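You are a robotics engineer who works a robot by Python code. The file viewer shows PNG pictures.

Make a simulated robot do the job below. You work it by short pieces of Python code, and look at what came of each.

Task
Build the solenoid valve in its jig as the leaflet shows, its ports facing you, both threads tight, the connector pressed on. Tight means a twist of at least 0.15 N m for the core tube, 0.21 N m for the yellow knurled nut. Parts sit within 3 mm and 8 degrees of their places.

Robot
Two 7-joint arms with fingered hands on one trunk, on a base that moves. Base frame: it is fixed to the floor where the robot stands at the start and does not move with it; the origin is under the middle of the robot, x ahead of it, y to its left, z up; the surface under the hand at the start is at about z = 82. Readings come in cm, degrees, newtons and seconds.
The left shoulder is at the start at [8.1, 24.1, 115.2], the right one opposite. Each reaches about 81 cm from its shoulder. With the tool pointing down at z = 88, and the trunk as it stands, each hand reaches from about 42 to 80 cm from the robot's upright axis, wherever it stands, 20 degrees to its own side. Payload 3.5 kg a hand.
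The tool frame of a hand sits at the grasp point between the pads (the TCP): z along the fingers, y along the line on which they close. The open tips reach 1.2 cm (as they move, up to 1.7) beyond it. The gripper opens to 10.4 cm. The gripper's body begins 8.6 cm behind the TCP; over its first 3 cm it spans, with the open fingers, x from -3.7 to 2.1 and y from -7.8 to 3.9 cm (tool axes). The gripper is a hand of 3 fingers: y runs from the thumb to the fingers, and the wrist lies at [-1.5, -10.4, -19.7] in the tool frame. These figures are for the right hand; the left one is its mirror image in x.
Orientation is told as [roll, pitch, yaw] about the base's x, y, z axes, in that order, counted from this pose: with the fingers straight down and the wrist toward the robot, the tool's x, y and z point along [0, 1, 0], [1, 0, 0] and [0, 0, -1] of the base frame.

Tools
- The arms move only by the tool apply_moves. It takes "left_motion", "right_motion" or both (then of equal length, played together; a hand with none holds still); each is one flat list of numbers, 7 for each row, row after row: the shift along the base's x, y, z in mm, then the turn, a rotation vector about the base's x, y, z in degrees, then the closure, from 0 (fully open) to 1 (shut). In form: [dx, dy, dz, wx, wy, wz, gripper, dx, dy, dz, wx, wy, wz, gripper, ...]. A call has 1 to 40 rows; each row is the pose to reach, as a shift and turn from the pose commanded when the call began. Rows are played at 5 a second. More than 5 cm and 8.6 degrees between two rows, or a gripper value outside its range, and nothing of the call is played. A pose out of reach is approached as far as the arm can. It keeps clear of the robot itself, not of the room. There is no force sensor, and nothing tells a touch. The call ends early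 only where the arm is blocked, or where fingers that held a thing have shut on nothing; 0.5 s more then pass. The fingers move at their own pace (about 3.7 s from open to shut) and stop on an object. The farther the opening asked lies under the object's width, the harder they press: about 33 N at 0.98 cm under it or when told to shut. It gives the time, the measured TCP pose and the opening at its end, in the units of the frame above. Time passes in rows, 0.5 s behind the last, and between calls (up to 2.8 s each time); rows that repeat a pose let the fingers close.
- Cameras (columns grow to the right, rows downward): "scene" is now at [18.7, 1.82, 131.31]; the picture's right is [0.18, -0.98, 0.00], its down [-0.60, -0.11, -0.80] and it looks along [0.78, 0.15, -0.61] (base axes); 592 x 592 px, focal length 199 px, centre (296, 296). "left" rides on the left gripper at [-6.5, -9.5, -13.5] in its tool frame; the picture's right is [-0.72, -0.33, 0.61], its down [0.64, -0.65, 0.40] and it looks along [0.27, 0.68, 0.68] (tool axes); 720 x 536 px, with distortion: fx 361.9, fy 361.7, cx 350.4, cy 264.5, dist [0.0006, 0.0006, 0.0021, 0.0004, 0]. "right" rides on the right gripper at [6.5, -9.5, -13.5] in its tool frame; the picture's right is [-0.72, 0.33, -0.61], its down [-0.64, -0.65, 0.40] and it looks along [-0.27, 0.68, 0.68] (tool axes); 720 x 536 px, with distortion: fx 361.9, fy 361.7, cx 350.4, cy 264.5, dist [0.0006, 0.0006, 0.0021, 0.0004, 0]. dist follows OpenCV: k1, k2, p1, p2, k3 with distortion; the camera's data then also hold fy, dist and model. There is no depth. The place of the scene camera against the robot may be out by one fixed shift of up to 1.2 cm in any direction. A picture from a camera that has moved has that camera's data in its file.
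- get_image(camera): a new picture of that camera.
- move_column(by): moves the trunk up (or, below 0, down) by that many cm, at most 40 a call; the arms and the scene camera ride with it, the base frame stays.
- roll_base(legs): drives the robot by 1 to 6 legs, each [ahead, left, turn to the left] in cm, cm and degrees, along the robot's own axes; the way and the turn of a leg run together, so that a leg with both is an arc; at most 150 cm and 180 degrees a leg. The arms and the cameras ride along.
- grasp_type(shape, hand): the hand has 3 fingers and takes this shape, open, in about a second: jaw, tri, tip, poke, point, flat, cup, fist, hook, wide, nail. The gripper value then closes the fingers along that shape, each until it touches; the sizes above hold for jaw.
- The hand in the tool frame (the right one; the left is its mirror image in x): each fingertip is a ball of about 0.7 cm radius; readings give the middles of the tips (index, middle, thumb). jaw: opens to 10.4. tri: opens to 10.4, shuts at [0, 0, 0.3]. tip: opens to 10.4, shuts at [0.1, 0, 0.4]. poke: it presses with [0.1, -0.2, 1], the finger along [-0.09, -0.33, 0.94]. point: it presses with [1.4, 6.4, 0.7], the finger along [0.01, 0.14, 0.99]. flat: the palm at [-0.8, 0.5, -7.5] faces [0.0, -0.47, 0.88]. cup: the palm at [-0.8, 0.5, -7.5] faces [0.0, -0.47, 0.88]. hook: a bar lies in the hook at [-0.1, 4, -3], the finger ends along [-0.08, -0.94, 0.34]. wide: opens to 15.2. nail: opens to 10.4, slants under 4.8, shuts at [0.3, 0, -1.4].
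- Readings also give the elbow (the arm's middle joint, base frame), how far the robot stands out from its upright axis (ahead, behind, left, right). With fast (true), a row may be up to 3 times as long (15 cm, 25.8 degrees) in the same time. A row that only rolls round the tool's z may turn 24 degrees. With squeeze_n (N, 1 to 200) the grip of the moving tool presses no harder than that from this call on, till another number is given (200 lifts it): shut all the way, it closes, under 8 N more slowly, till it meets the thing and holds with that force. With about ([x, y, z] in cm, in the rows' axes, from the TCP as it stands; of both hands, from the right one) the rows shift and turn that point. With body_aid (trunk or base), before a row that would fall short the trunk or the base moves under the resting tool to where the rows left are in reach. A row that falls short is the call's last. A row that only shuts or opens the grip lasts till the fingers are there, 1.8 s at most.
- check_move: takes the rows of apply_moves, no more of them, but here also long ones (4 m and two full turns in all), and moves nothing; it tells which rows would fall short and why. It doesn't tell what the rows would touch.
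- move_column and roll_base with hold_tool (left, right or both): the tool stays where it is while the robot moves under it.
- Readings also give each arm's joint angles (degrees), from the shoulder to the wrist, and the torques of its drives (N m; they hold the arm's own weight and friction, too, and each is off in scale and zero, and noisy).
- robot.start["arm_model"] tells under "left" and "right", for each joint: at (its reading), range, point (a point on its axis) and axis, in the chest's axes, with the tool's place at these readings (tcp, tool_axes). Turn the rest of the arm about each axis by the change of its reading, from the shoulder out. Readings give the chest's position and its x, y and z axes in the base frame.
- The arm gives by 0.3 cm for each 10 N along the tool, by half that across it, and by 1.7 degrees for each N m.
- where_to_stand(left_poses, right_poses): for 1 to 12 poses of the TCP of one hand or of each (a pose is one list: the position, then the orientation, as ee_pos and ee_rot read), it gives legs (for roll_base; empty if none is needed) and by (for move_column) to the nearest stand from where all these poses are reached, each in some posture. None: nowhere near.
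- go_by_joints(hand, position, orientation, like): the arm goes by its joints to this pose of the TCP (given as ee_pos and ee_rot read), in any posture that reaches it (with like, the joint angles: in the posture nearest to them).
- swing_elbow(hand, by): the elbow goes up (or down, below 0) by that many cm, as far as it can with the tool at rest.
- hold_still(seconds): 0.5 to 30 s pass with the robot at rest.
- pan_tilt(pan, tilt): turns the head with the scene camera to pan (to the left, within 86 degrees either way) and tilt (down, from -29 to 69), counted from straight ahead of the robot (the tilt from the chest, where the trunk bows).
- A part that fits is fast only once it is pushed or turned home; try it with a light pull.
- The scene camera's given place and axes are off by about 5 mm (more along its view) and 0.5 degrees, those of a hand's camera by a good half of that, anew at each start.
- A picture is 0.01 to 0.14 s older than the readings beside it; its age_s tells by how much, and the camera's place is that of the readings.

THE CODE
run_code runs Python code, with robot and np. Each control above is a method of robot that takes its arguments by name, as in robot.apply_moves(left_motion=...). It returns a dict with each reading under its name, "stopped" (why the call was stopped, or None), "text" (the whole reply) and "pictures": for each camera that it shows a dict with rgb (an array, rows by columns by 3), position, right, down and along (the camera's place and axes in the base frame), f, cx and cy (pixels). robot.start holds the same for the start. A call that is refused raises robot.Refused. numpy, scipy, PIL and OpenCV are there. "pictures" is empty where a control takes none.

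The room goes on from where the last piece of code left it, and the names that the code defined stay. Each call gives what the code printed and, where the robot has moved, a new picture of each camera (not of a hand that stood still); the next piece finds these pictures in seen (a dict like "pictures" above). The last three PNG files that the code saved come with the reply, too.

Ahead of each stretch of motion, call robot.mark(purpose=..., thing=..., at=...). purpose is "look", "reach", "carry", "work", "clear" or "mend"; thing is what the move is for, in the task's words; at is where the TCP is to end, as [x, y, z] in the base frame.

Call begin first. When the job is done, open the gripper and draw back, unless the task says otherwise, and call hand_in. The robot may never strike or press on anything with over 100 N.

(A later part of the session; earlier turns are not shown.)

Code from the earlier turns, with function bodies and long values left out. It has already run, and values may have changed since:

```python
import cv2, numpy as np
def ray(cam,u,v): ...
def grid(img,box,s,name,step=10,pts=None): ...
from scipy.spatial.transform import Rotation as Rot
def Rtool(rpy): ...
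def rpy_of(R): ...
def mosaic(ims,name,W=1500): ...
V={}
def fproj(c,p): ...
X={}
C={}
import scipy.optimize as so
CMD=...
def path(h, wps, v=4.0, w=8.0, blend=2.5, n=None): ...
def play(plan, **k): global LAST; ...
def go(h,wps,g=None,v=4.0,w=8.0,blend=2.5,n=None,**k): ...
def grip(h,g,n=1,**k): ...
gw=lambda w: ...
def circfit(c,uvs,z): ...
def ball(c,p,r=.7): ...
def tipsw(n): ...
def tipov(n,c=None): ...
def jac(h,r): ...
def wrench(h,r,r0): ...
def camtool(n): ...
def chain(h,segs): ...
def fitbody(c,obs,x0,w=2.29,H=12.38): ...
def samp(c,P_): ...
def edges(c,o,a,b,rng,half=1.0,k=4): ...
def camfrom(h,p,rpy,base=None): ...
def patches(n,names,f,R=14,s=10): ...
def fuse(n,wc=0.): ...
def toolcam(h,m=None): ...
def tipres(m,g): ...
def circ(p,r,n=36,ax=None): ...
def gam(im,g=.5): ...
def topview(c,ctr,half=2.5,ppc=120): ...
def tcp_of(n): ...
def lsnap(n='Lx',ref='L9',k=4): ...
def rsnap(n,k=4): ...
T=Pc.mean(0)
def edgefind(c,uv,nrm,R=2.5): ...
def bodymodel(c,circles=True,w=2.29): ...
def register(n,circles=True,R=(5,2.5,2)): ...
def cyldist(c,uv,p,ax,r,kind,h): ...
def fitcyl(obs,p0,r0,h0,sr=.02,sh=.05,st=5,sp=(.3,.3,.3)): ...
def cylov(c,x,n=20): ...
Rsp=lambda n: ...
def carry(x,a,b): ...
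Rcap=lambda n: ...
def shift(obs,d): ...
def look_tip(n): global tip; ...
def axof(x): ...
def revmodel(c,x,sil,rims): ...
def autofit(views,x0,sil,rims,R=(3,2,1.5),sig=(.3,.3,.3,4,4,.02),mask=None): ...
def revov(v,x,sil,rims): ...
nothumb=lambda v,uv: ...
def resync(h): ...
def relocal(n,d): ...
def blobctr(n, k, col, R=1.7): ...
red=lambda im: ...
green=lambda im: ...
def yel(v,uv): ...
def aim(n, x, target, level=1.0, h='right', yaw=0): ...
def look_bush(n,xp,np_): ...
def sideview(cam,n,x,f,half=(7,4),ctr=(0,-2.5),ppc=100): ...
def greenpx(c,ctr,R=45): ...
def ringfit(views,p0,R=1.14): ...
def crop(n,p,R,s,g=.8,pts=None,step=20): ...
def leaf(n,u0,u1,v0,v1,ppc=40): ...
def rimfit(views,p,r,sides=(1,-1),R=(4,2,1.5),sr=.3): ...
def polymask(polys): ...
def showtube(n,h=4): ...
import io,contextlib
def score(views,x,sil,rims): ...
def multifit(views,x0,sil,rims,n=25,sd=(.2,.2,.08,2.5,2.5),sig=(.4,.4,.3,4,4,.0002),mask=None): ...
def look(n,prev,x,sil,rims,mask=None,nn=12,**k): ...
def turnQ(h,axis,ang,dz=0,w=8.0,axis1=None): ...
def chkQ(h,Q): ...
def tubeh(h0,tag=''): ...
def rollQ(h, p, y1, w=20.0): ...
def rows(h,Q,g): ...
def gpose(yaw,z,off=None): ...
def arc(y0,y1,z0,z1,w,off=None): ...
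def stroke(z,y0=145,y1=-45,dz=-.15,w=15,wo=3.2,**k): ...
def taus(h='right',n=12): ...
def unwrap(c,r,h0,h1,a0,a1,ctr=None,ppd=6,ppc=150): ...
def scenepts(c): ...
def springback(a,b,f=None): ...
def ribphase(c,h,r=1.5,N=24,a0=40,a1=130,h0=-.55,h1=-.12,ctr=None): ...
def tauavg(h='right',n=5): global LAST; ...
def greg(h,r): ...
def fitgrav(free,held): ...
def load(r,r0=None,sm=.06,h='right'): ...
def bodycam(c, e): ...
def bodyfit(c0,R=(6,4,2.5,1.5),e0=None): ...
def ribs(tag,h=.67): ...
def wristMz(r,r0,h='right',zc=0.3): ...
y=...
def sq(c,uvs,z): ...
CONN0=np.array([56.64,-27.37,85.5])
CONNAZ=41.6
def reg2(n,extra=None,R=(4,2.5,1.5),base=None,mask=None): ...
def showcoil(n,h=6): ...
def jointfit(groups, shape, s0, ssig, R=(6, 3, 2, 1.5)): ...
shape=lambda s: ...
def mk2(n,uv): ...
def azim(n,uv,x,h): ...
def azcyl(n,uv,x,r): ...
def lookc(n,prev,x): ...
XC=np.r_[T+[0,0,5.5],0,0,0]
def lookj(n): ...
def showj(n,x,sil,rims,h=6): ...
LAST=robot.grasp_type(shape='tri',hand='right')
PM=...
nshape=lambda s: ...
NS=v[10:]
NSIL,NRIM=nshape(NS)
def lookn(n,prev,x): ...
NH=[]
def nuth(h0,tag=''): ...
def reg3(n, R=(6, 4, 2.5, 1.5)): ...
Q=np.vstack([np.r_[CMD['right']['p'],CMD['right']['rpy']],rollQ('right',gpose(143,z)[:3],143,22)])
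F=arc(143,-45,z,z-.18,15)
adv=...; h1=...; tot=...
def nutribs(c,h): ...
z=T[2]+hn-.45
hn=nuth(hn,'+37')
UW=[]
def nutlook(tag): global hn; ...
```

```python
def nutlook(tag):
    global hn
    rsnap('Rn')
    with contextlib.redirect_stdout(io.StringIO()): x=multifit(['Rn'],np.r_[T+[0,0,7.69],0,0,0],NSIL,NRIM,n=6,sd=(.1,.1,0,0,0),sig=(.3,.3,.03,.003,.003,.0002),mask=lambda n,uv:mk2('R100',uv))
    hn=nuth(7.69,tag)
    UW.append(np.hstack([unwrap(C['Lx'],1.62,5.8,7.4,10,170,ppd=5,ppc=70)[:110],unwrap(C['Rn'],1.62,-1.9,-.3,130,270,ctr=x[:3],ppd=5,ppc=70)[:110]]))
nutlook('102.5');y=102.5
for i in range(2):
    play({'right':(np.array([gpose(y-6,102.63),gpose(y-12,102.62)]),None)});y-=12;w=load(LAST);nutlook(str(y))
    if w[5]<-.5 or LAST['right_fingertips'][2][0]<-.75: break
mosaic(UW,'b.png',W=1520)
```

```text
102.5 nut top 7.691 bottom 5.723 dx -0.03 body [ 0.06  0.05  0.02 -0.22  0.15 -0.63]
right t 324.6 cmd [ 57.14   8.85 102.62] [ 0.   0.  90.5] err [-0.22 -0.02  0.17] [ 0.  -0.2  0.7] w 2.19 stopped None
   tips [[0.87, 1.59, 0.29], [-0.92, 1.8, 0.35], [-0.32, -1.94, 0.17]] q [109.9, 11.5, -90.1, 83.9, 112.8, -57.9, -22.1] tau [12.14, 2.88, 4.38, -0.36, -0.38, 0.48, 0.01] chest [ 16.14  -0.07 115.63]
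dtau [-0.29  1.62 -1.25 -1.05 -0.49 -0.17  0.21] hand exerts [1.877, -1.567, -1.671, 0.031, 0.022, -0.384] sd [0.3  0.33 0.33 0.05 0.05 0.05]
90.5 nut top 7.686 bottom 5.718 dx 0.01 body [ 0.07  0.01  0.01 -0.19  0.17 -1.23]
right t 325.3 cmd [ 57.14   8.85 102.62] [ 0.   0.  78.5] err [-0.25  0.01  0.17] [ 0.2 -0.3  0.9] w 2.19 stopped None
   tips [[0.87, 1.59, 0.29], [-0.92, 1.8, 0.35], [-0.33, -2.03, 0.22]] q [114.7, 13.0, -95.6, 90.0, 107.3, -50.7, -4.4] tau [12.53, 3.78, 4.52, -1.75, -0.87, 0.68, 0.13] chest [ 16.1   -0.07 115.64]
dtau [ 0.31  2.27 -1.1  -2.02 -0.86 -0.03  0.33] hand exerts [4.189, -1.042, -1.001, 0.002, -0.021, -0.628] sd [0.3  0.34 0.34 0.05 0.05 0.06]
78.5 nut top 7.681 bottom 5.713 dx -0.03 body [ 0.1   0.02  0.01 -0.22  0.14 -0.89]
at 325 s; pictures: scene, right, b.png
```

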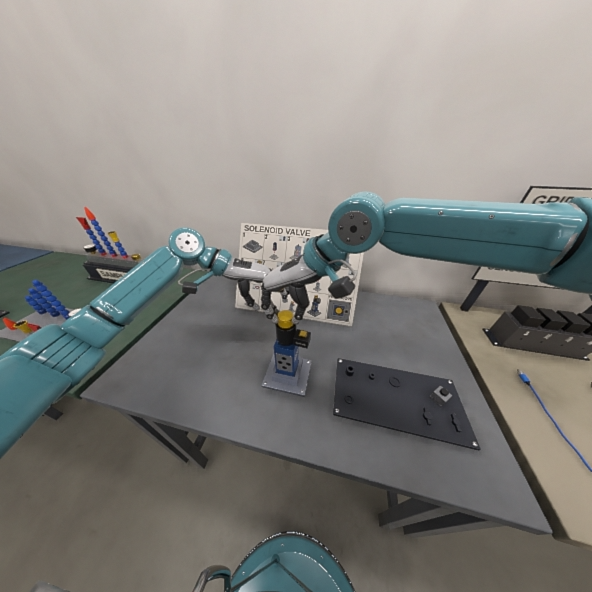

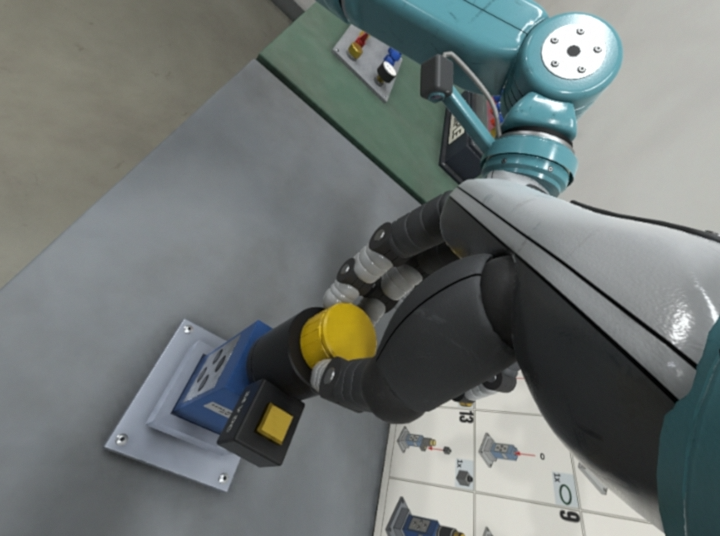

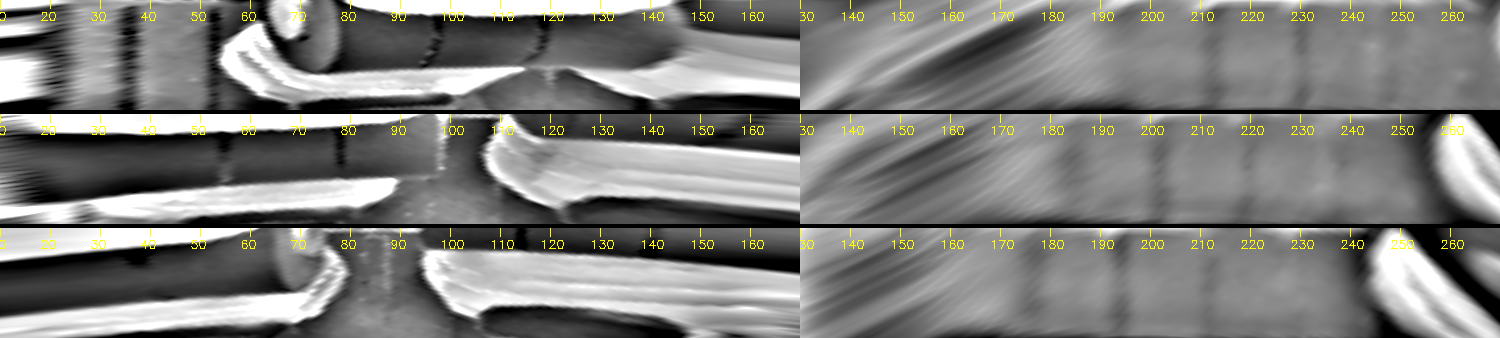

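```python
ra=LAST;C['Ra']=C['Rn'];V['Ra']=V['Rn']
robot.mark(purpose='clear',thing='yellow knurled nut',at=(CMD['right']['p']+[0,0,4]).tolist())
grip('right',gw(4.6));rb=LAST;load(ra,rb);wristMz(ra,rb);rsnap('R104');springback('Ra','R104')
nutlook('free');mosaic(UW[-2:],'b.png',W=1520)
XN=np.r_[T+[0,0,7.68],0,0,0]
reg2('R104',[(XC,[(-3.8,-1.0,2.17)],[]),(XN,[],[(0,NS[2],(1,-1))])])
def plugview(n): return gam(topview(C[n],T+[0,-3.7,3.7],2.2,150),.8)
mosaic([crop(n,T+[0,-3.7,3.4],45,8,g=.8,step=10) for n in ('R102','R104')],'a.png')
```

```text
right t 326.8 cmd [ 57.14   8.85 102.62] [ 0.   0.  78.5] err [0.1  0.01 0.06] [-0.1 -0.2  0. ] w 4.63 stopped None
   tips [[0.88, 3.06, 0.49], [-0.9, 2.99, 0.41], [-0.13, -3.16, 0.33]] q [115.1, 13.1, -95.9, 90.2, 106.8, -50.4, -3.3] tau [12.25, 1.2, 5.85, 0.26, 0.04, 0.76, -0.16] chest [ 16.17  -0.08 115.63]
dtau [ 0.28  2.58 -1.33 -2.01 -0.91 -0.08  0.29] hand exerts [4.432, -1.414, -1.237, 0.025, -0.018, -0.6] sd [0.3  0.34 0.34 0.05 0.05 0.06]
   [ 4.48 -1.22 -1.14  0.   -0.   -0.6 ] sdMz 0.06 res [ 0.15  0.25 -0.22  0.21  0.    0.   -0.  ]
   [ 4.43 -1.49 -1.07  0.03 -0.01 -0.61] sdMz 0.09 res [ 0.12  0.15 -0.22  0.22  0.    0.02 -0.  ]
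spring-back cm [0.287, -0.082, -0.022] deg [-0.033, -0.077, -0.915] +-0.007 n 52 med px 0.086 => twist 0.538 Nm cw
free nut top 7.711 bottom 5.743 dx -0.04 body [ 0.05  0.02  0.02 -0.13  0.06 -0.86]
R104 body seen at [ 0.09  0.15  0.03  0.02  0.04 -2.33] n 116 inl 96 med 0.19
at 327 s; pictures: scene, right, b.png, a.png
```

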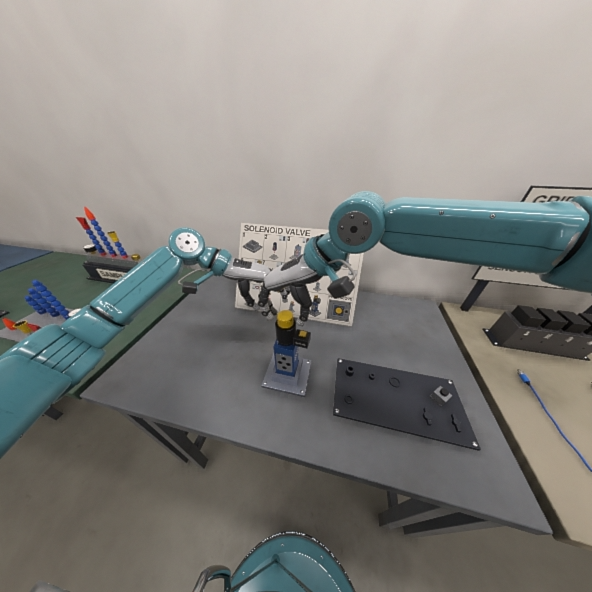

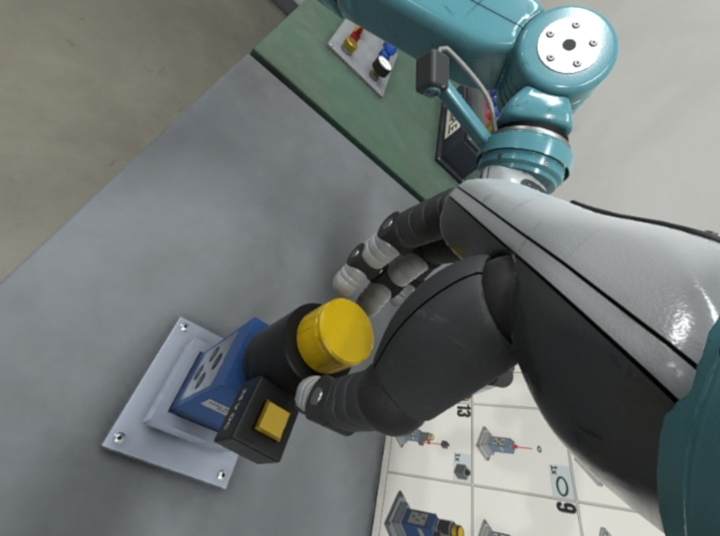

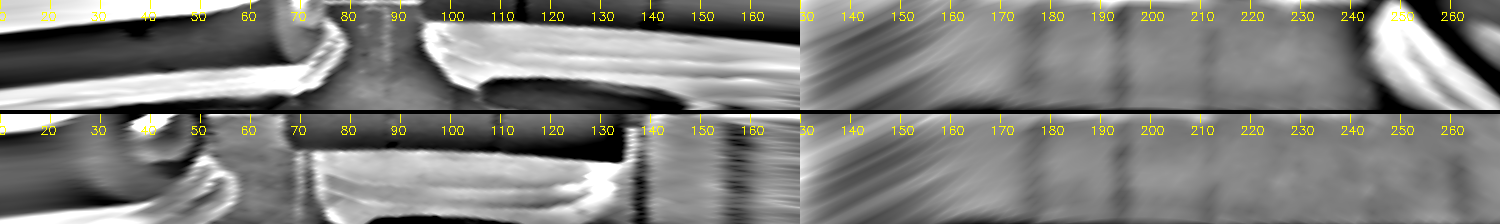

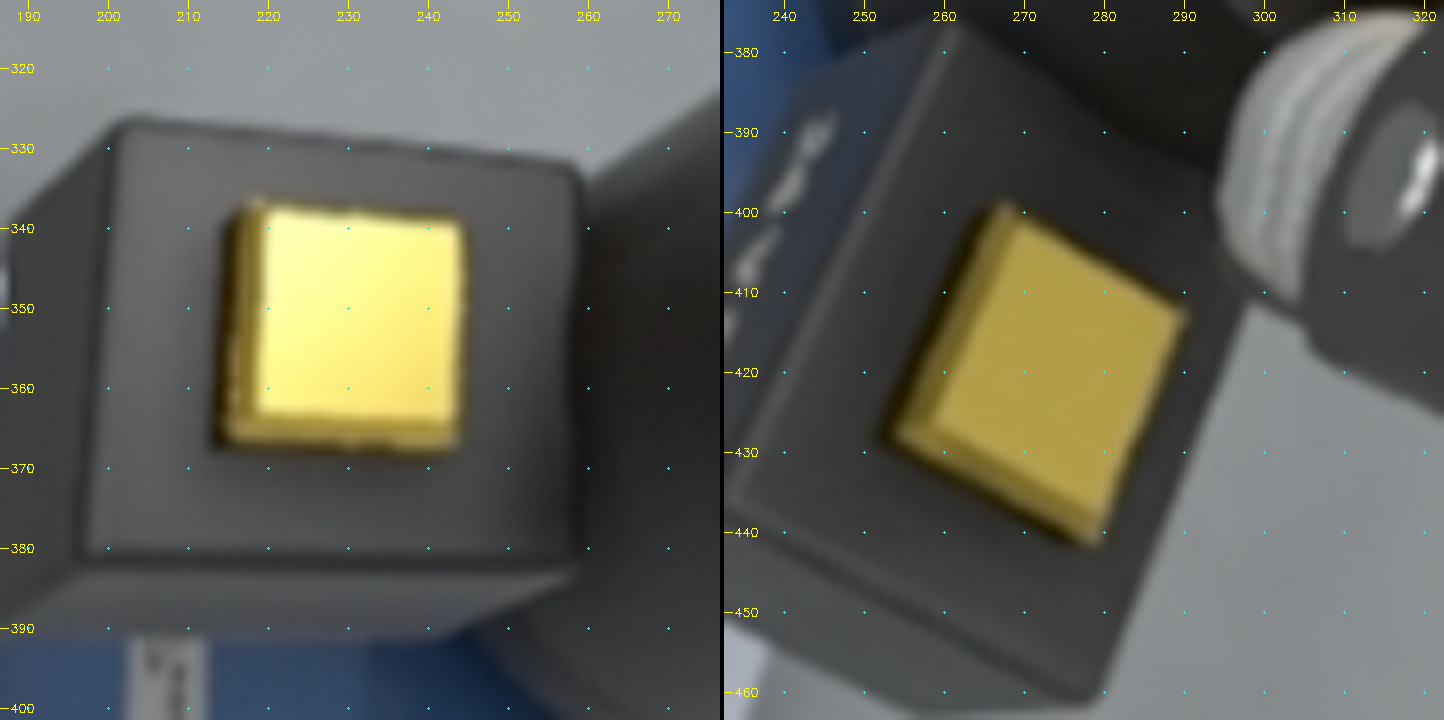

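```python
A=[(244,339.3),(243,364.4),(218.2,362.9),(219.7,337.4),(201.3,325.7),(196.3,382)];B=[(269.3,400),(290.3,412.3),(280,438),(258.5,426.2),(231.5,436.8),(279.5,461.5)]
def tri2(obs):
    M=np.zeros((3,3));b=np.zeros(3);rs=[ray(C[n],*uv) for n,uv in obs]
    for o_,d in rs: d=d/np.linalg.norm(d);Pm=np.eye(3)-np.outer(d,d);M+=Pm;b+=Pm@o_
    p=np.linalg.solve(M,b);return p,[round(float(np.linalg.norm(fproj(C[n],p)[0]-uv)),1) for n,uv in obs]
for a,b in zip(A,B): p,e=tri2([('R102',a),('R104',b)]);print(p-T,e)
for z in (3.6,3.7,3.8):
    for n,U in (('R102',A),('R104',B)): P=sq(C[n],U[:4],T[2]+z);q=P.mean(0)-T;print('    ',n,'r %.3f az %.1f'%(np.hypot(*q[:2]),np.degrees(np.arctan2(q[1],q[0]))))
pk=CONN0+[0,0,-.55]-Rtool([0,0,CONNAZ])@np.array([0,-0.03,0])
robot.mark(purpose='reach',thing='connector',at=pk.tolist())
p0=CMD['right']['p']
Q=path('right',[(p0+[0,0,5],77),([57,-10,104.5],62),(pk+[0,1,9],45),(pk+[0,0,2.8],CONNAZ)],v=3.3,blend=2.2)
play({'right':(Q,None)});c=rsnap('R105')
def boxmodel(c,x,w=1.36,H=2.8,knob=True):
    R=Rot.from_rotvec(np.cross([0,0,1],axof(x))).as_matrix()@Rot.from_rotvec([0,0,np.radians(x[5])]).as_matrix();ex,ey,ez=R.T;Pp=[];Tg=[];ci=x0_vis['p'] if 0 else c['position']
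    return R
def boxedges(c,x,vis=None,w=1.36,H=2.8):
    R=boxmodel(c,x);ex,ey,ez=R.T;Pp=[];Tg=[];dirs=[(ex,ey),(ey,-ex),(-ex,-ey),(-ey,ex)]
    if vis is None: vis=[(c['position']-x[:3]-a*w)@a>0.3 for a,b in dirs]
    for i,(a,b) in enumerate(dirs):
        for t in np.linspace(-1.1,1.1,12):
            Pp.append(x[:3]+a*w+b*t);Tg.append(b)
            if vis[i]: Pp.append(x[:3]+a*w+b*t-ez*H);Tg.append(b)
        if vis[i]!=vis[(i+1)%4]:
            for t in np.linspace(.25,H-.25,12): Pp.append(x[:3]+(a+b)*(w-.02)-ez*t);Tg.append(ez)
    return np.array(Pp),np.array(Tg),vis
def boxfit(views,x0,sig,R=(4,2.5,1.5),mask=None,**k):
    x=np.array(x0,float);x0=x.copy()
    for R_ in R:
        dat={}
        for v in views:
            c=C[v];Pp,Tg,vis=boxedges(c,x,**k);uv=fproj(c,Pp);t=fproj(c,Pp+.01*Tg)-uv;t/=np.linalg.norm(t,axis=1)[:,None];nr=t[:,::-1]*[1,-1]
            s,g,A,B_=edgefind(c,uv,nr,R_);ok=(g>3)
            if mask is not None: ok&=mask(v,uv)
            dat[v]=(ok,(uv+nr*s[:,None])[ok],nr[ok],vis)
        f=lambda x:np.concatenate([((fproj(C[v],boxedges(C[v],x,vis,**k)[0][o])-tg)*nr).sum(1)/.4 for v,(o,tg,nr,vis) in dat.items()])
        fs=max(1,R_-1);o=so.least_squares(lambda x:(lambda r:np.r_[np.sign(r)*fs*np.sqrt(np.log1p((r/fs)**2)),(x-x0)/sig])(f(x)),x);x=o.x
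    e=f(x)*.4;print('box',np.round(x[:3],3).tolist(),'lean',x[3:5],'yaw %.1f'%x[5],'n',len(e),'inl',(abs(e)<.6).sum(),'med %.2f'%np.median(abs(e)));return x
xk=boxfit(['R105'],np.r_[CONN0,0,0,CONNAZ],[.2,.2,.01,.01,.01,3]);p_,R_=tcp_of('R105');print('in tool',R_.T@(xk[:3]-p_),rpy_of(R_))
mosaic([crop('R105',CONN0-[0,0,1],70,6,g=.7,pts=fproj(c,boxedges(c,xk)[0]))],'a.png')
```

```text
[-0.88 -3.12  3.6 ] [0.3, 0.3]
[ 0.4  -3.24  3.62] [0.3, 0.3]
[ 0.29 -4.49  3.63] [0.1, 0.1]
[-0.96 -4.39  3.63] [0.2, 0.2]
[-1.75 -5.06  2.95] [0.0, 0.0]
[ 0.98 -5.27  2.92] [0.1, 0.1]
z 99.08290082935763 ctr [56.81  5.03 99.08] len [1.28 1.24 1.25 1.25] az [ -5.15 -95.44 175.58  85.89]
     R102 r 3.821 az -94.4
z 99.08290082935763 ctr [56.83  5.04 99.08] len [1.29 1.26 1.25 1.27] az [ -4.95 -95.27 175.14  86.84]
     R104 r 3.801 az -94.1
z 99.18290082935764 ctr [56.84  4.99 99.18] len [1.27 1.23 1.24 1.25] az [ -5.15 -95.44 175.58  85.89]
     R102 r 3.859 az -94.0
z 99.18290082935764 ctr [56.78  5.02 99.18] len [1.29 1.26 1.24 1.26] az [ -4.95 -95.27 175.14  86.84]
     R104 r 3.833 az -94.8
z 99.28290082935763 ctr [56.86  4.95 99.28] len [1.26 1.22 1.24 1.24] az [ -5.15 -95.44 175.58  85.89]
     R102 r 3.898 az -93.6
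z 99.28290082935763 ctr [56.74  4.99 99.28] len [1.28 1.25 1.23 1.25] az [ -4.95 -95.27 175.14  86.84]
     R104 r 3.864 az -95.4
right t 330.6 cmd [ 56.66 -27.35  87.75] [ 0.   0.  41.6] err [ 0.04  0.19 -0.01] [-0.1  0.   0.1] w 4.62 stopped None
   tips [[0.88, 3.06, 0.49], [-0.9, 2.99, 0.41], [-0.01, -3.05, 0.26]] q [107.5, 73.5, -114.4, 118.7, 79.7, -37.1, 6.0] tau [7.66, -0.15, 5.63, 1.96, -0.11, 0.69, -0.14] chest [ 16.    -0.06 115.57]
box [56.741, -27.408, 85.493] lean [-0. -0.] yaw 41.4 n 83 inl 76 med 0.18
in tool [-0.18 -0.16  2.22] [-0.09  0.03 41.73]
at 331 s; pictures: scene, right, a.png
```

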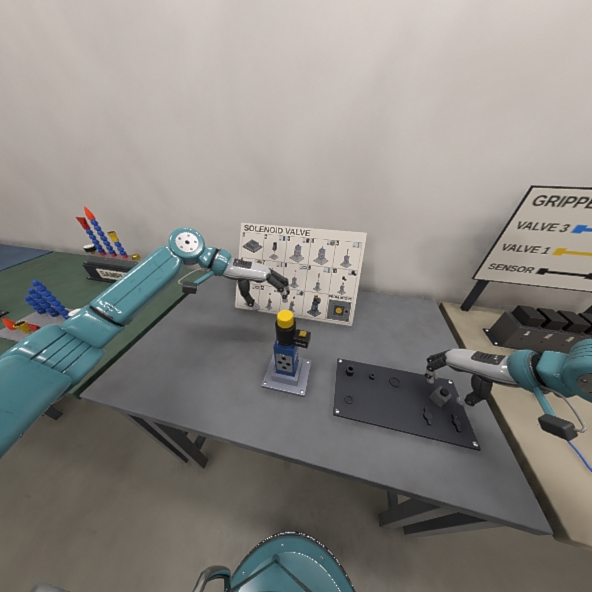

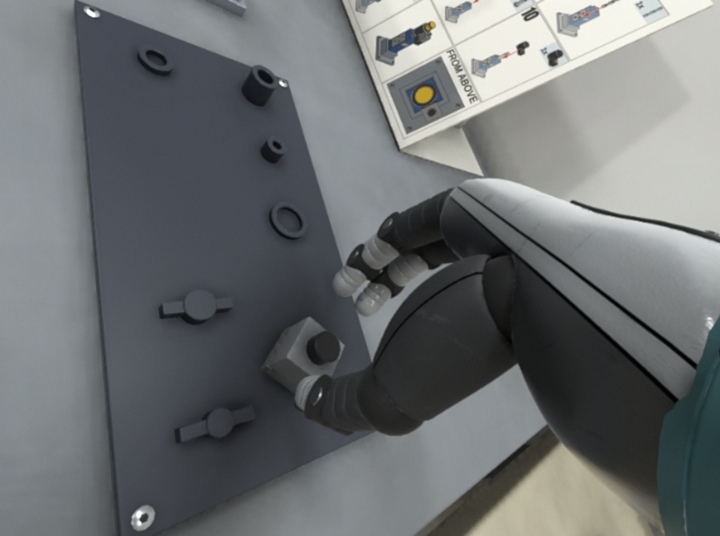

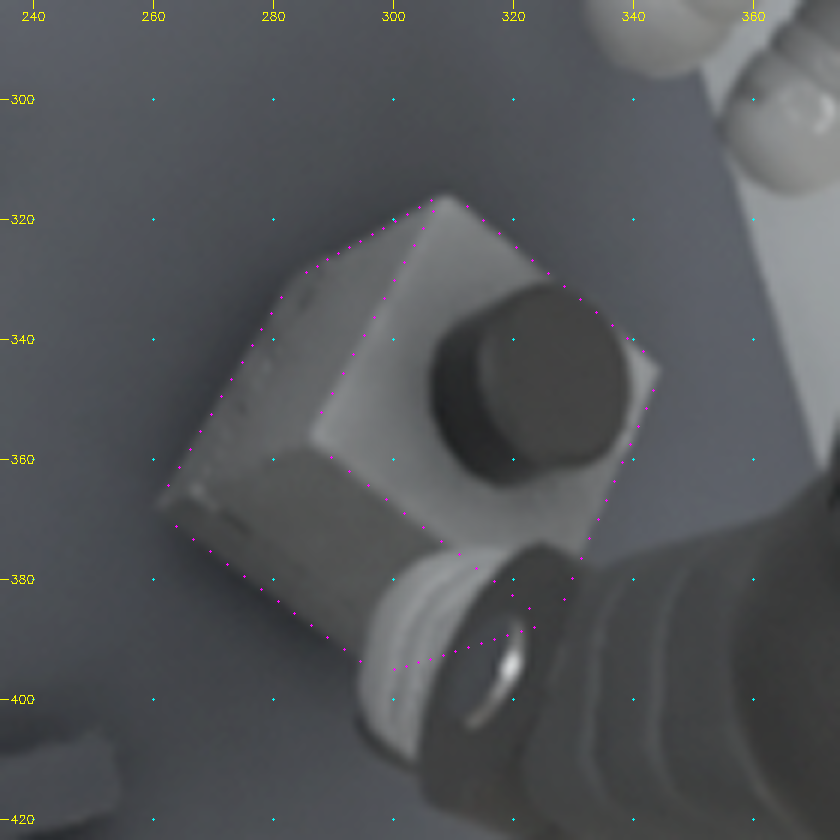

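```python
tgt=xk[:3]+[0,0,-.58]-R_@np.array([0,-0.03,0]);p=CMD['right']['p']+(tgt-p_)*[.55,.55,1];print(p-pk)
go('right',[(p,None)],g=gw(4.0),v=.9)
rsnap('R106');xk=boxfit(['R106'],xk,[.2,.2,.01,.01,.01,3]);p_,R_=tcp_of('R106');d=R_.T@(xk[:3]-p_);print('in tool',d)
if np.hypot(d[0],d[1]+.03)<.17:
    grip('right',1.0,squeeze_n=20)
    rsnap('R107');xk=boxfit(['R107'],xk,[.2,.2,.03,2,2,3]);p_,R_=tcp_of('R107');d=R_.T@(xk[:3]-p_);print('in tool',d)
    mosaic([crop(n,CONN0-[0,0,1],65,5,g=.7,pts=fproj(C[n],boxedges(C[n],xk)[0])) for n in ('R106','R107')],'a.png')
for ks in (['jigFL','jigFR','jigNR','jigNL'],['jpFL','jpFR','jpNR','jpNL'],['jiFL','jiFR','jiNR','jiNL']):
    P=np.array([X[k] for k in ks]);dd=np.diff(np.vstack([P,P[:1]]),axis=0);print(ks[0],P.mean(0)-T,(np.degrees(np.arctan2(dd[:,1],dd[:,0]))+45)%90-45,np.linalg.norm(dd,axis=1))
C['R104b']=C['R104'];fuse('R104');patches('R104',['jigFR','jigNL','jigNR','jpFR','jpNL','jpNR','joNR','jiNR'],'b.png')
```

```text
[ 0.01 -0.12  0.  ]
right t 331.9 cmd [ 56.68 -27.47  84.95] [ 0.   0.  41.6] err [-0.04  0.12 -0.13] [-0.1  0.1  0.1] w 3.97 stopped None
   tips [[0.79, 2.76, 0.42], [-0.87, 2.7, 0.27], [0.02, -2.86, 0.32]] q [103.5, 72.5, -115.4, 116.7, 76.5, -33.1, 6.5] tau [7.9, -0.13, 5.22, 1.58, -0.06, 0.79, -0.16] chest [ 15.99  -0.05 115.57]
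box [56.618, -27.409, 85.486] lean [-0.  0.] yaw 41.3 n 74 inl 52 med 0.26
in tool [ 0.05 -0.06 -0.68]
right t 333.4 cmd [ 56.68 -27.47  84.95] [ 0.   0.  41.6] err [-0.03  0.11 -0.12] [-0.2  0.   0.1] w 2.38 stopped None
   tips [[0.79, 1.92, 0.29], [-0.81, 1.9, 0.42], [0.02, -1.75, 0.23]] q [103.5, 72.5, -115.4, 116.7, 76.4, -33.2, 6.5] tau [7.94, 0.04, 5.35, 1.77, 0.02, 0.82, -0.18] chest [ 15.99  -0.05 115.57]
box [56.771, -27.261, 85.469] lean [0.28 0.83] yaw 41.0 n 66 inl 54 med 0.14
in tool [ 0.07  0.15 -0.66]
jigFL [ -0.02   0.05 -12.48] [-2.7  -2.61 -2.71 -2.73] [9.4  8.41 9.42 8.41]
jpFL [ -0.02   0.02 -12.62] [-2.72 -2.67 -2.56 -2.64] [10.93  9.92 10.93  9.95]
jiFL [-0.01  0.05 -9.93] [-2.66 -2.29 -2.67 -2.72] [4.96 4.97 5.   4.97]
at 333 s; pictures: scene, right, a.png, b.png
```

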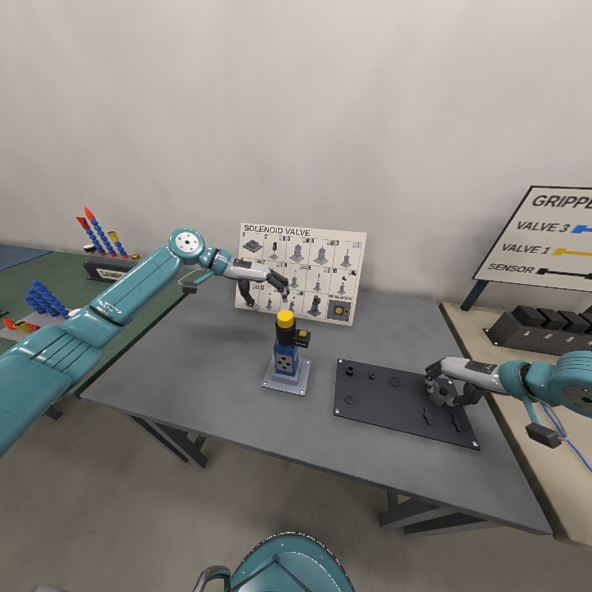

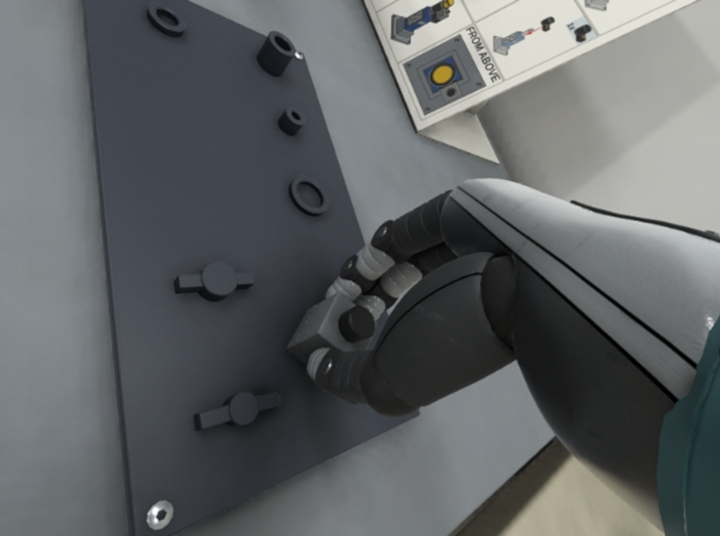

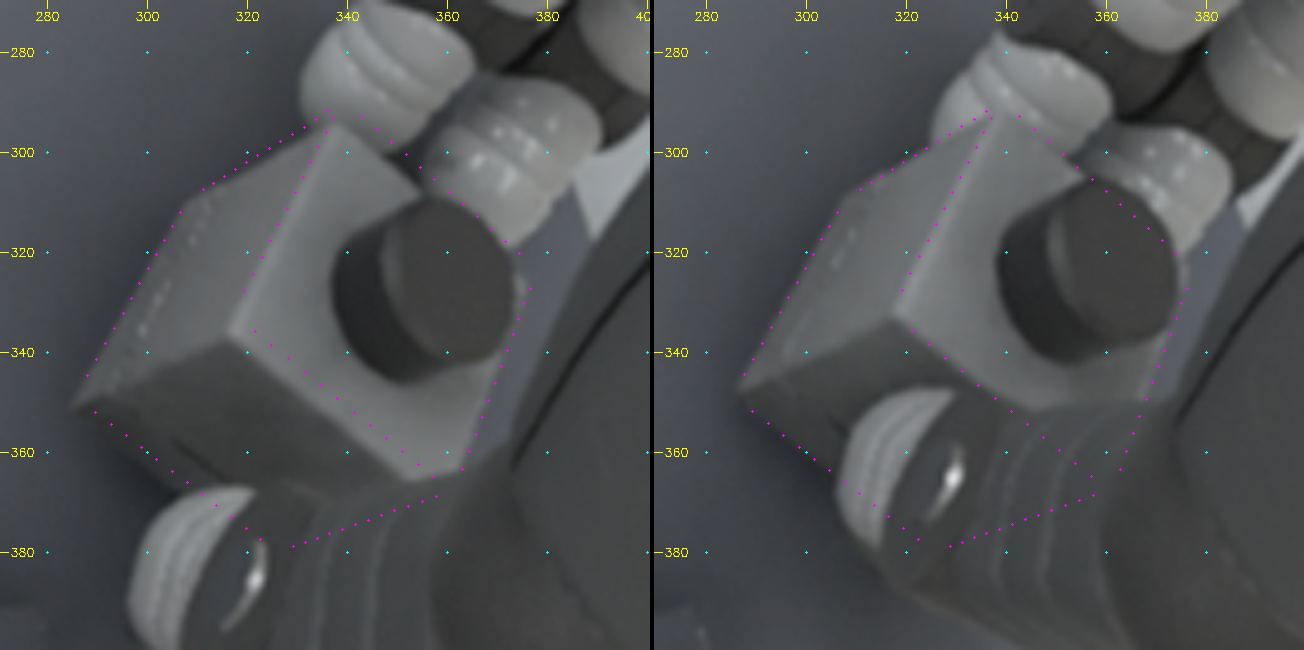

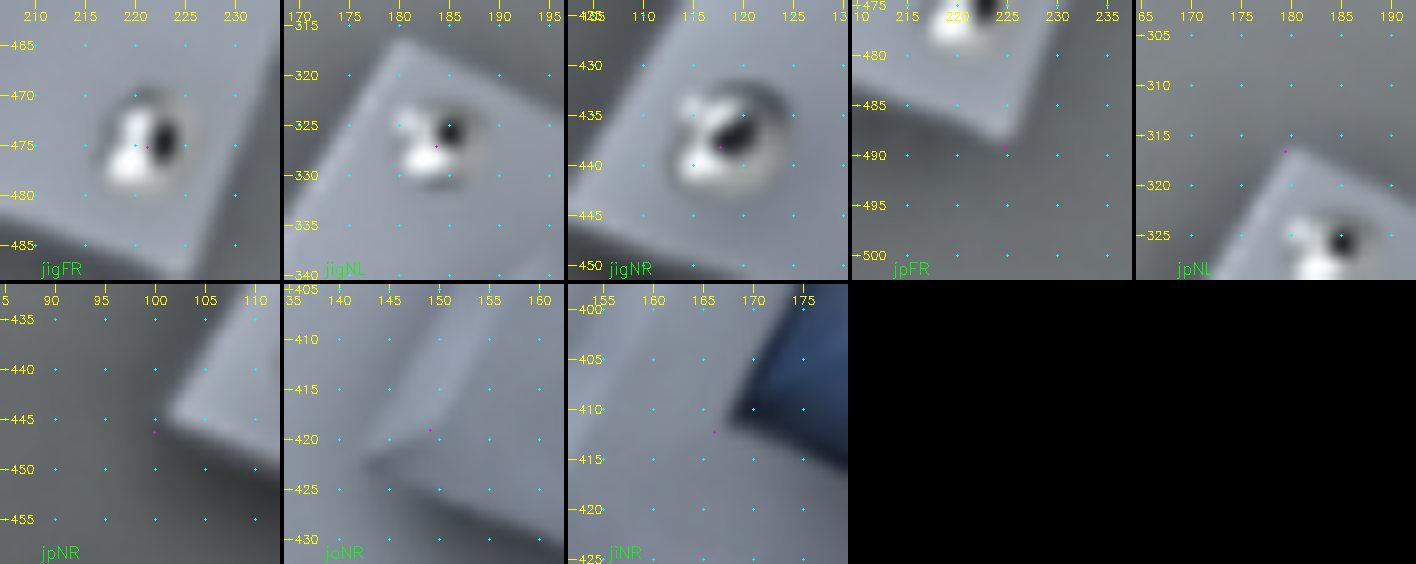

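```python
relocal('R104',{'jigFR':(221.4,474.7),'jigNL':(184.2,326.8),'jigNR':(118.5,437.4),'jpFR':(225.2,489.1),'jpNL':(180,315.7),'jpNR':(100.8,445.3)})
P=sq(C['R104'],B[:4],T[2]+3.62);PL=P.mean(0);print('plug-T',PL-T,'off ideal',PL-T-[-.2,-3.78,3.62])
dd=np.diff(np.vstack([P,P[:1]]),axis=0);PAZ=np.mean((np.degrees(np.arctan2(dd[:,1],dd[:,0]))+45)%90-45);print(PAZ)
YK=PAZ+.5;pg=PL+[0.03,-.05,2.5+2.8]-Rtool([0,0,YK])@d
robot.mark(purpose='carry',thing='connector',at=(pg-[0,0,3.18]).tolist())
p0=CMD['right']['p']
Q,ns=chain('right',[([(p0+[0,0,1.0],None)],dict(n=1)),([(p0+[0,1,12],36),([56.8,-5,105.8],3),(pg+[0,-.6,1.6],YK+.5),(pg,YK)],dict(v=3.2,w=7,blend=3))])
play({'right':(Q,None)});c=rsnap('R108');lsnap(ref='LA')
def carryb(x,a,b):
    y=carry(x,a,b);y[5]=x[5]+(rpy_of(tcp_of(b)[1])[2]-rpy_of(tcp_of(a)[1])[2]);return y
xk0=xk.copy();x0=carryb(xk,'R107','R108');print(x0[:3]-PL,x0[3:])
def plugpts(p,az,w=.63): return boxedges(None,np.r_[p,0,0,az],[False]*4,w=w)[0] if 0 else np.array([p+Rot.from_rotvec([0,0,np.radians(az+90*k)]).apply([w,t*w,0]) for k in range(4) for t in np.linspace(-1,1,7)])
mosaic([crop('R108',PL+[0,0,2.5],85,5,g=.7,pts=np.vstack([fproj(c,boxedges(c,x0)[0]),fproj(c,plugpts(PL,PAZ))])),grid(gam(C['Lx']['rgb'],.7),(380,0,540,150),4,None,50,pts=fproj(C['Lx'],boxedges(C['Lx'],x0)[0]))],'a.png',W=1600)
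patches('R108',['jigFL','jigNL','jigNR','jpFL','jpNL','jpNR','sBL','sBR','trayNL'],'b.png')
```

```text
relocal [-0.03  0.03 -0.02 -0.   -0.02 -0.02] [ 0.33 -0.09  0.07 -0.2  -0.17  0.13  0.01 -0.48 -0.09  0.47 -0.21  0.27]
z 99.10290082935764 ctr [56.74  5.16 99.1 ] len [1.29 1.26 1.25 1.27] az [ -7.27 -97.58 172.83  84.53]
plug-T [-0.36 -3.67  3.62] off ideal [-0.16  0.11  0.  ]
-6.871764146500206
right t 337.3 cmd [ 56.62   5.06 103.75] [ 0.    0.   -6.37] err [-0.07  0.13  0.03] [-0.1  -0.2   0.37] w 2.32 stopped None
   tips [[0.95, 1.9, 0.31], [-0.81, 1.9, 0.42], [0.02, -1.75, 0.23]] q [125.3, 3.0, -98.5, 102.0, 77.4, -87.4, 105.3] tau [10.85, 2.88, 4.71, -0.02, -0.73, 0.06, -0.08] chest [ 15.99  -0.05 115.59]
[0.   0.09 5.23] [ 0.63  0.26 -6.85]
at 337 s; pictures: scene, right, a.png, b.png
```

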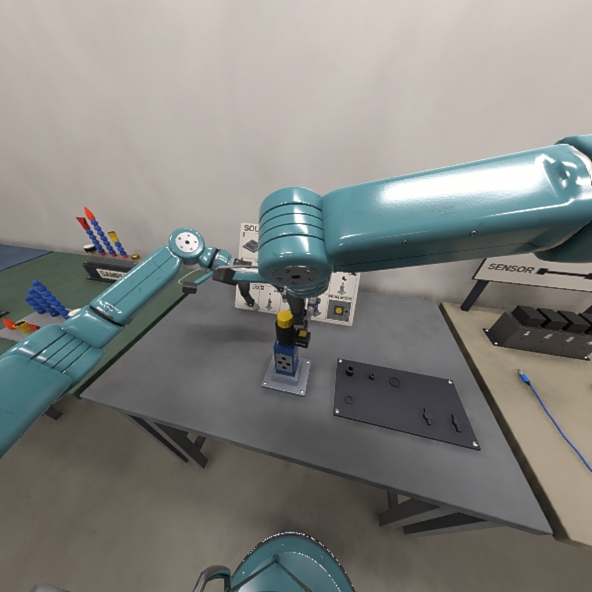

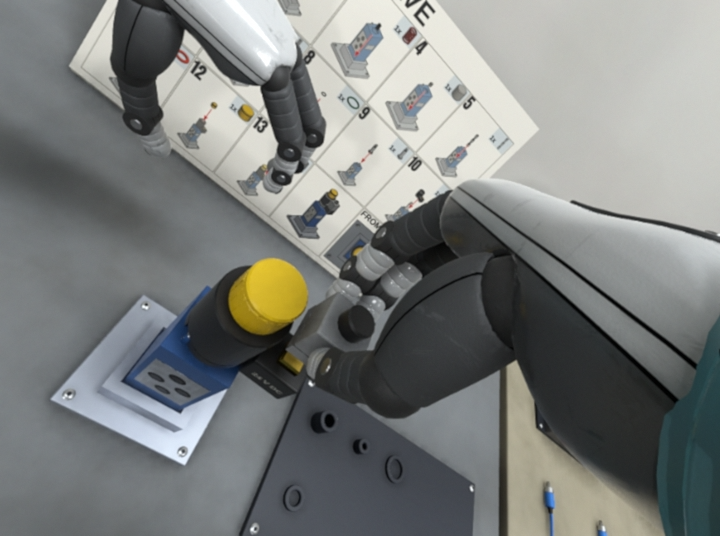

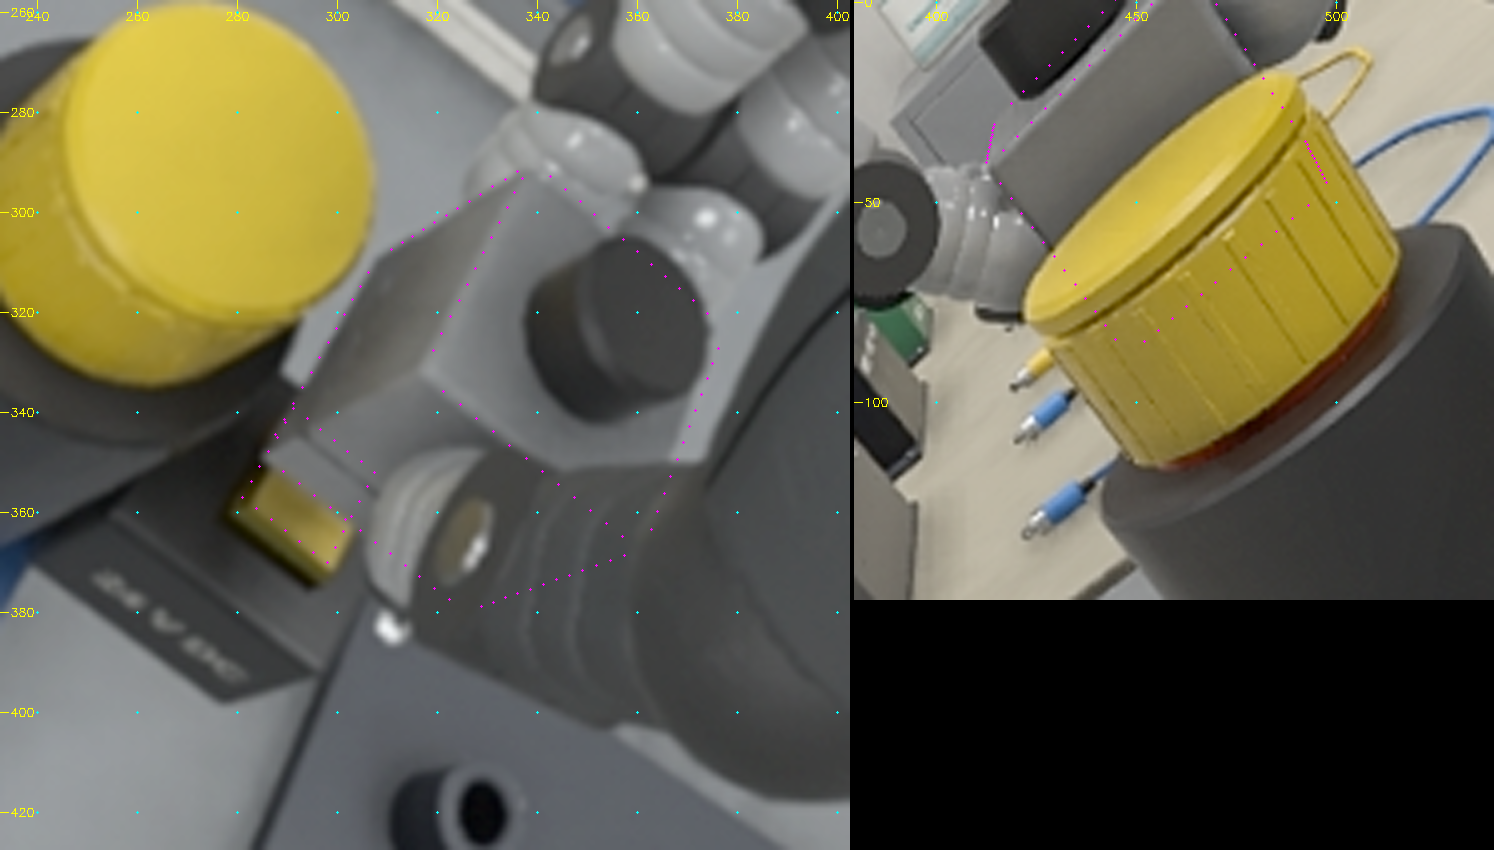

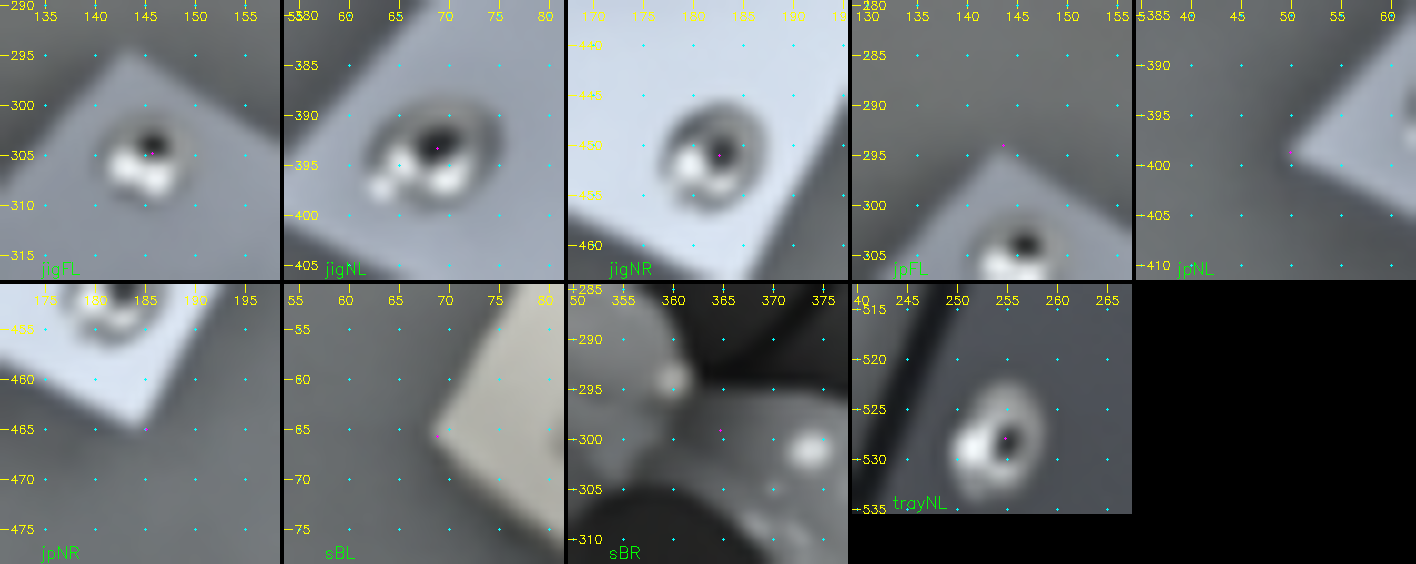

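```python
relocal('R108',{'jigFL':(144.9,305.2),'jigNL':(68.4,394),'jigNR':(182.1,451.2),'jpFL':(143,294),'jpNL':(49.6,399.3),'jpNR':(184.4,465.5),'sBL':(68.2,65.6),'trayNL':(254,528.2)})
with contextlib.redirect_stdout(io.StringIO()):
    xnR=autofit(['R108'],XN,[],[(0,NS[2],(1,-1)),(-NS[0],NS[3],(1,))],sig=(.3,.3,.002,.001,.001,.0002));xnL=autofit(['Lx'],XN,NSIL,NRIM,sig=(.3,.002,.3,.001,.001,.0002))
print('nut R',xnR[:3]-T,'nut L',xnL[:3]-T)
PM['Rk']=[[(303,372),(306,356),(316,346),(335,345),(345,349),(376,347),(380,400),(310,390)],[(350,303),(366,303),(378,322),(376,332),(360,320)]]
PM['Lx']=[[(418,75),(430,55),(483,13),(495,20),(525,62),(455,125)],[(408,10),(420,27),(447,3),(430,0)]]
mkk=lambda n,uv:mk2('Lx' if n=='Lx' else 'Rk',uv)
x0=carryb(xk0,'R107','R108');print('carried',x0)
xk1=boxfit(['R108'],x0,[.1,.1,.03,2,2,3],mask=mkk,R=(3,2,1.5))
xk=boxfit(['R108','Lx'],x0,[.1,.1,.1,2,2,3],mask=mkk,R=(3,2,1.5));print('bottom-plug',xk[:3]-axof(xk)*2.8-PL)
c=C['R108']
lug=np.array([PL+Rot.from_rotvec([0,0,np.radians(PAZ)]).apply(q) for q in ([-1.37,-1.36,-.68],[-1.37,0,-.68],[-1.37,1,-.68],[0,-1.36,-.68])])
mosaic([grid(gam(c['rgb'],.7),(255,335,315,402),12,None,5,np.vstack([fproj(c,plugpts(PL,PAZ)),fproj(c,lug)])),crop('R108',xk[:3]-[0,0,1],55,7,g=.7,pts=fproj(c,boxedges(c,xk)[0]))],'a.png',W=1600)
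```

```text
relocal [ 0.03 -0.03  0.   -0.01  0.02  0.  ] [ 0.31 -0.14 -0.27 -0.29  0.    0.12  0.08  0.31 -0.39 -0.15  0.19 -0.13
  0.07  0.2   0.27  0.07]
nut R [0.04 0.   7.68] nut L [0.   0.   7.71]
carried [ 56.78   5.24 104.37   0.62   0.28  -6.87]
box [56.768, 5.256, 104.337] lean [1.03 1.05] yaw -7.5 n 55 inl 48 med 0.19
box [56.792, 5.239, 104.296] lean [1.24 1.01] yaw -7.3 n 87 inl 74 med 0.19
bottom-plug [-0.01  0.03  2.39]
at 337 s; pictures: a.png
```

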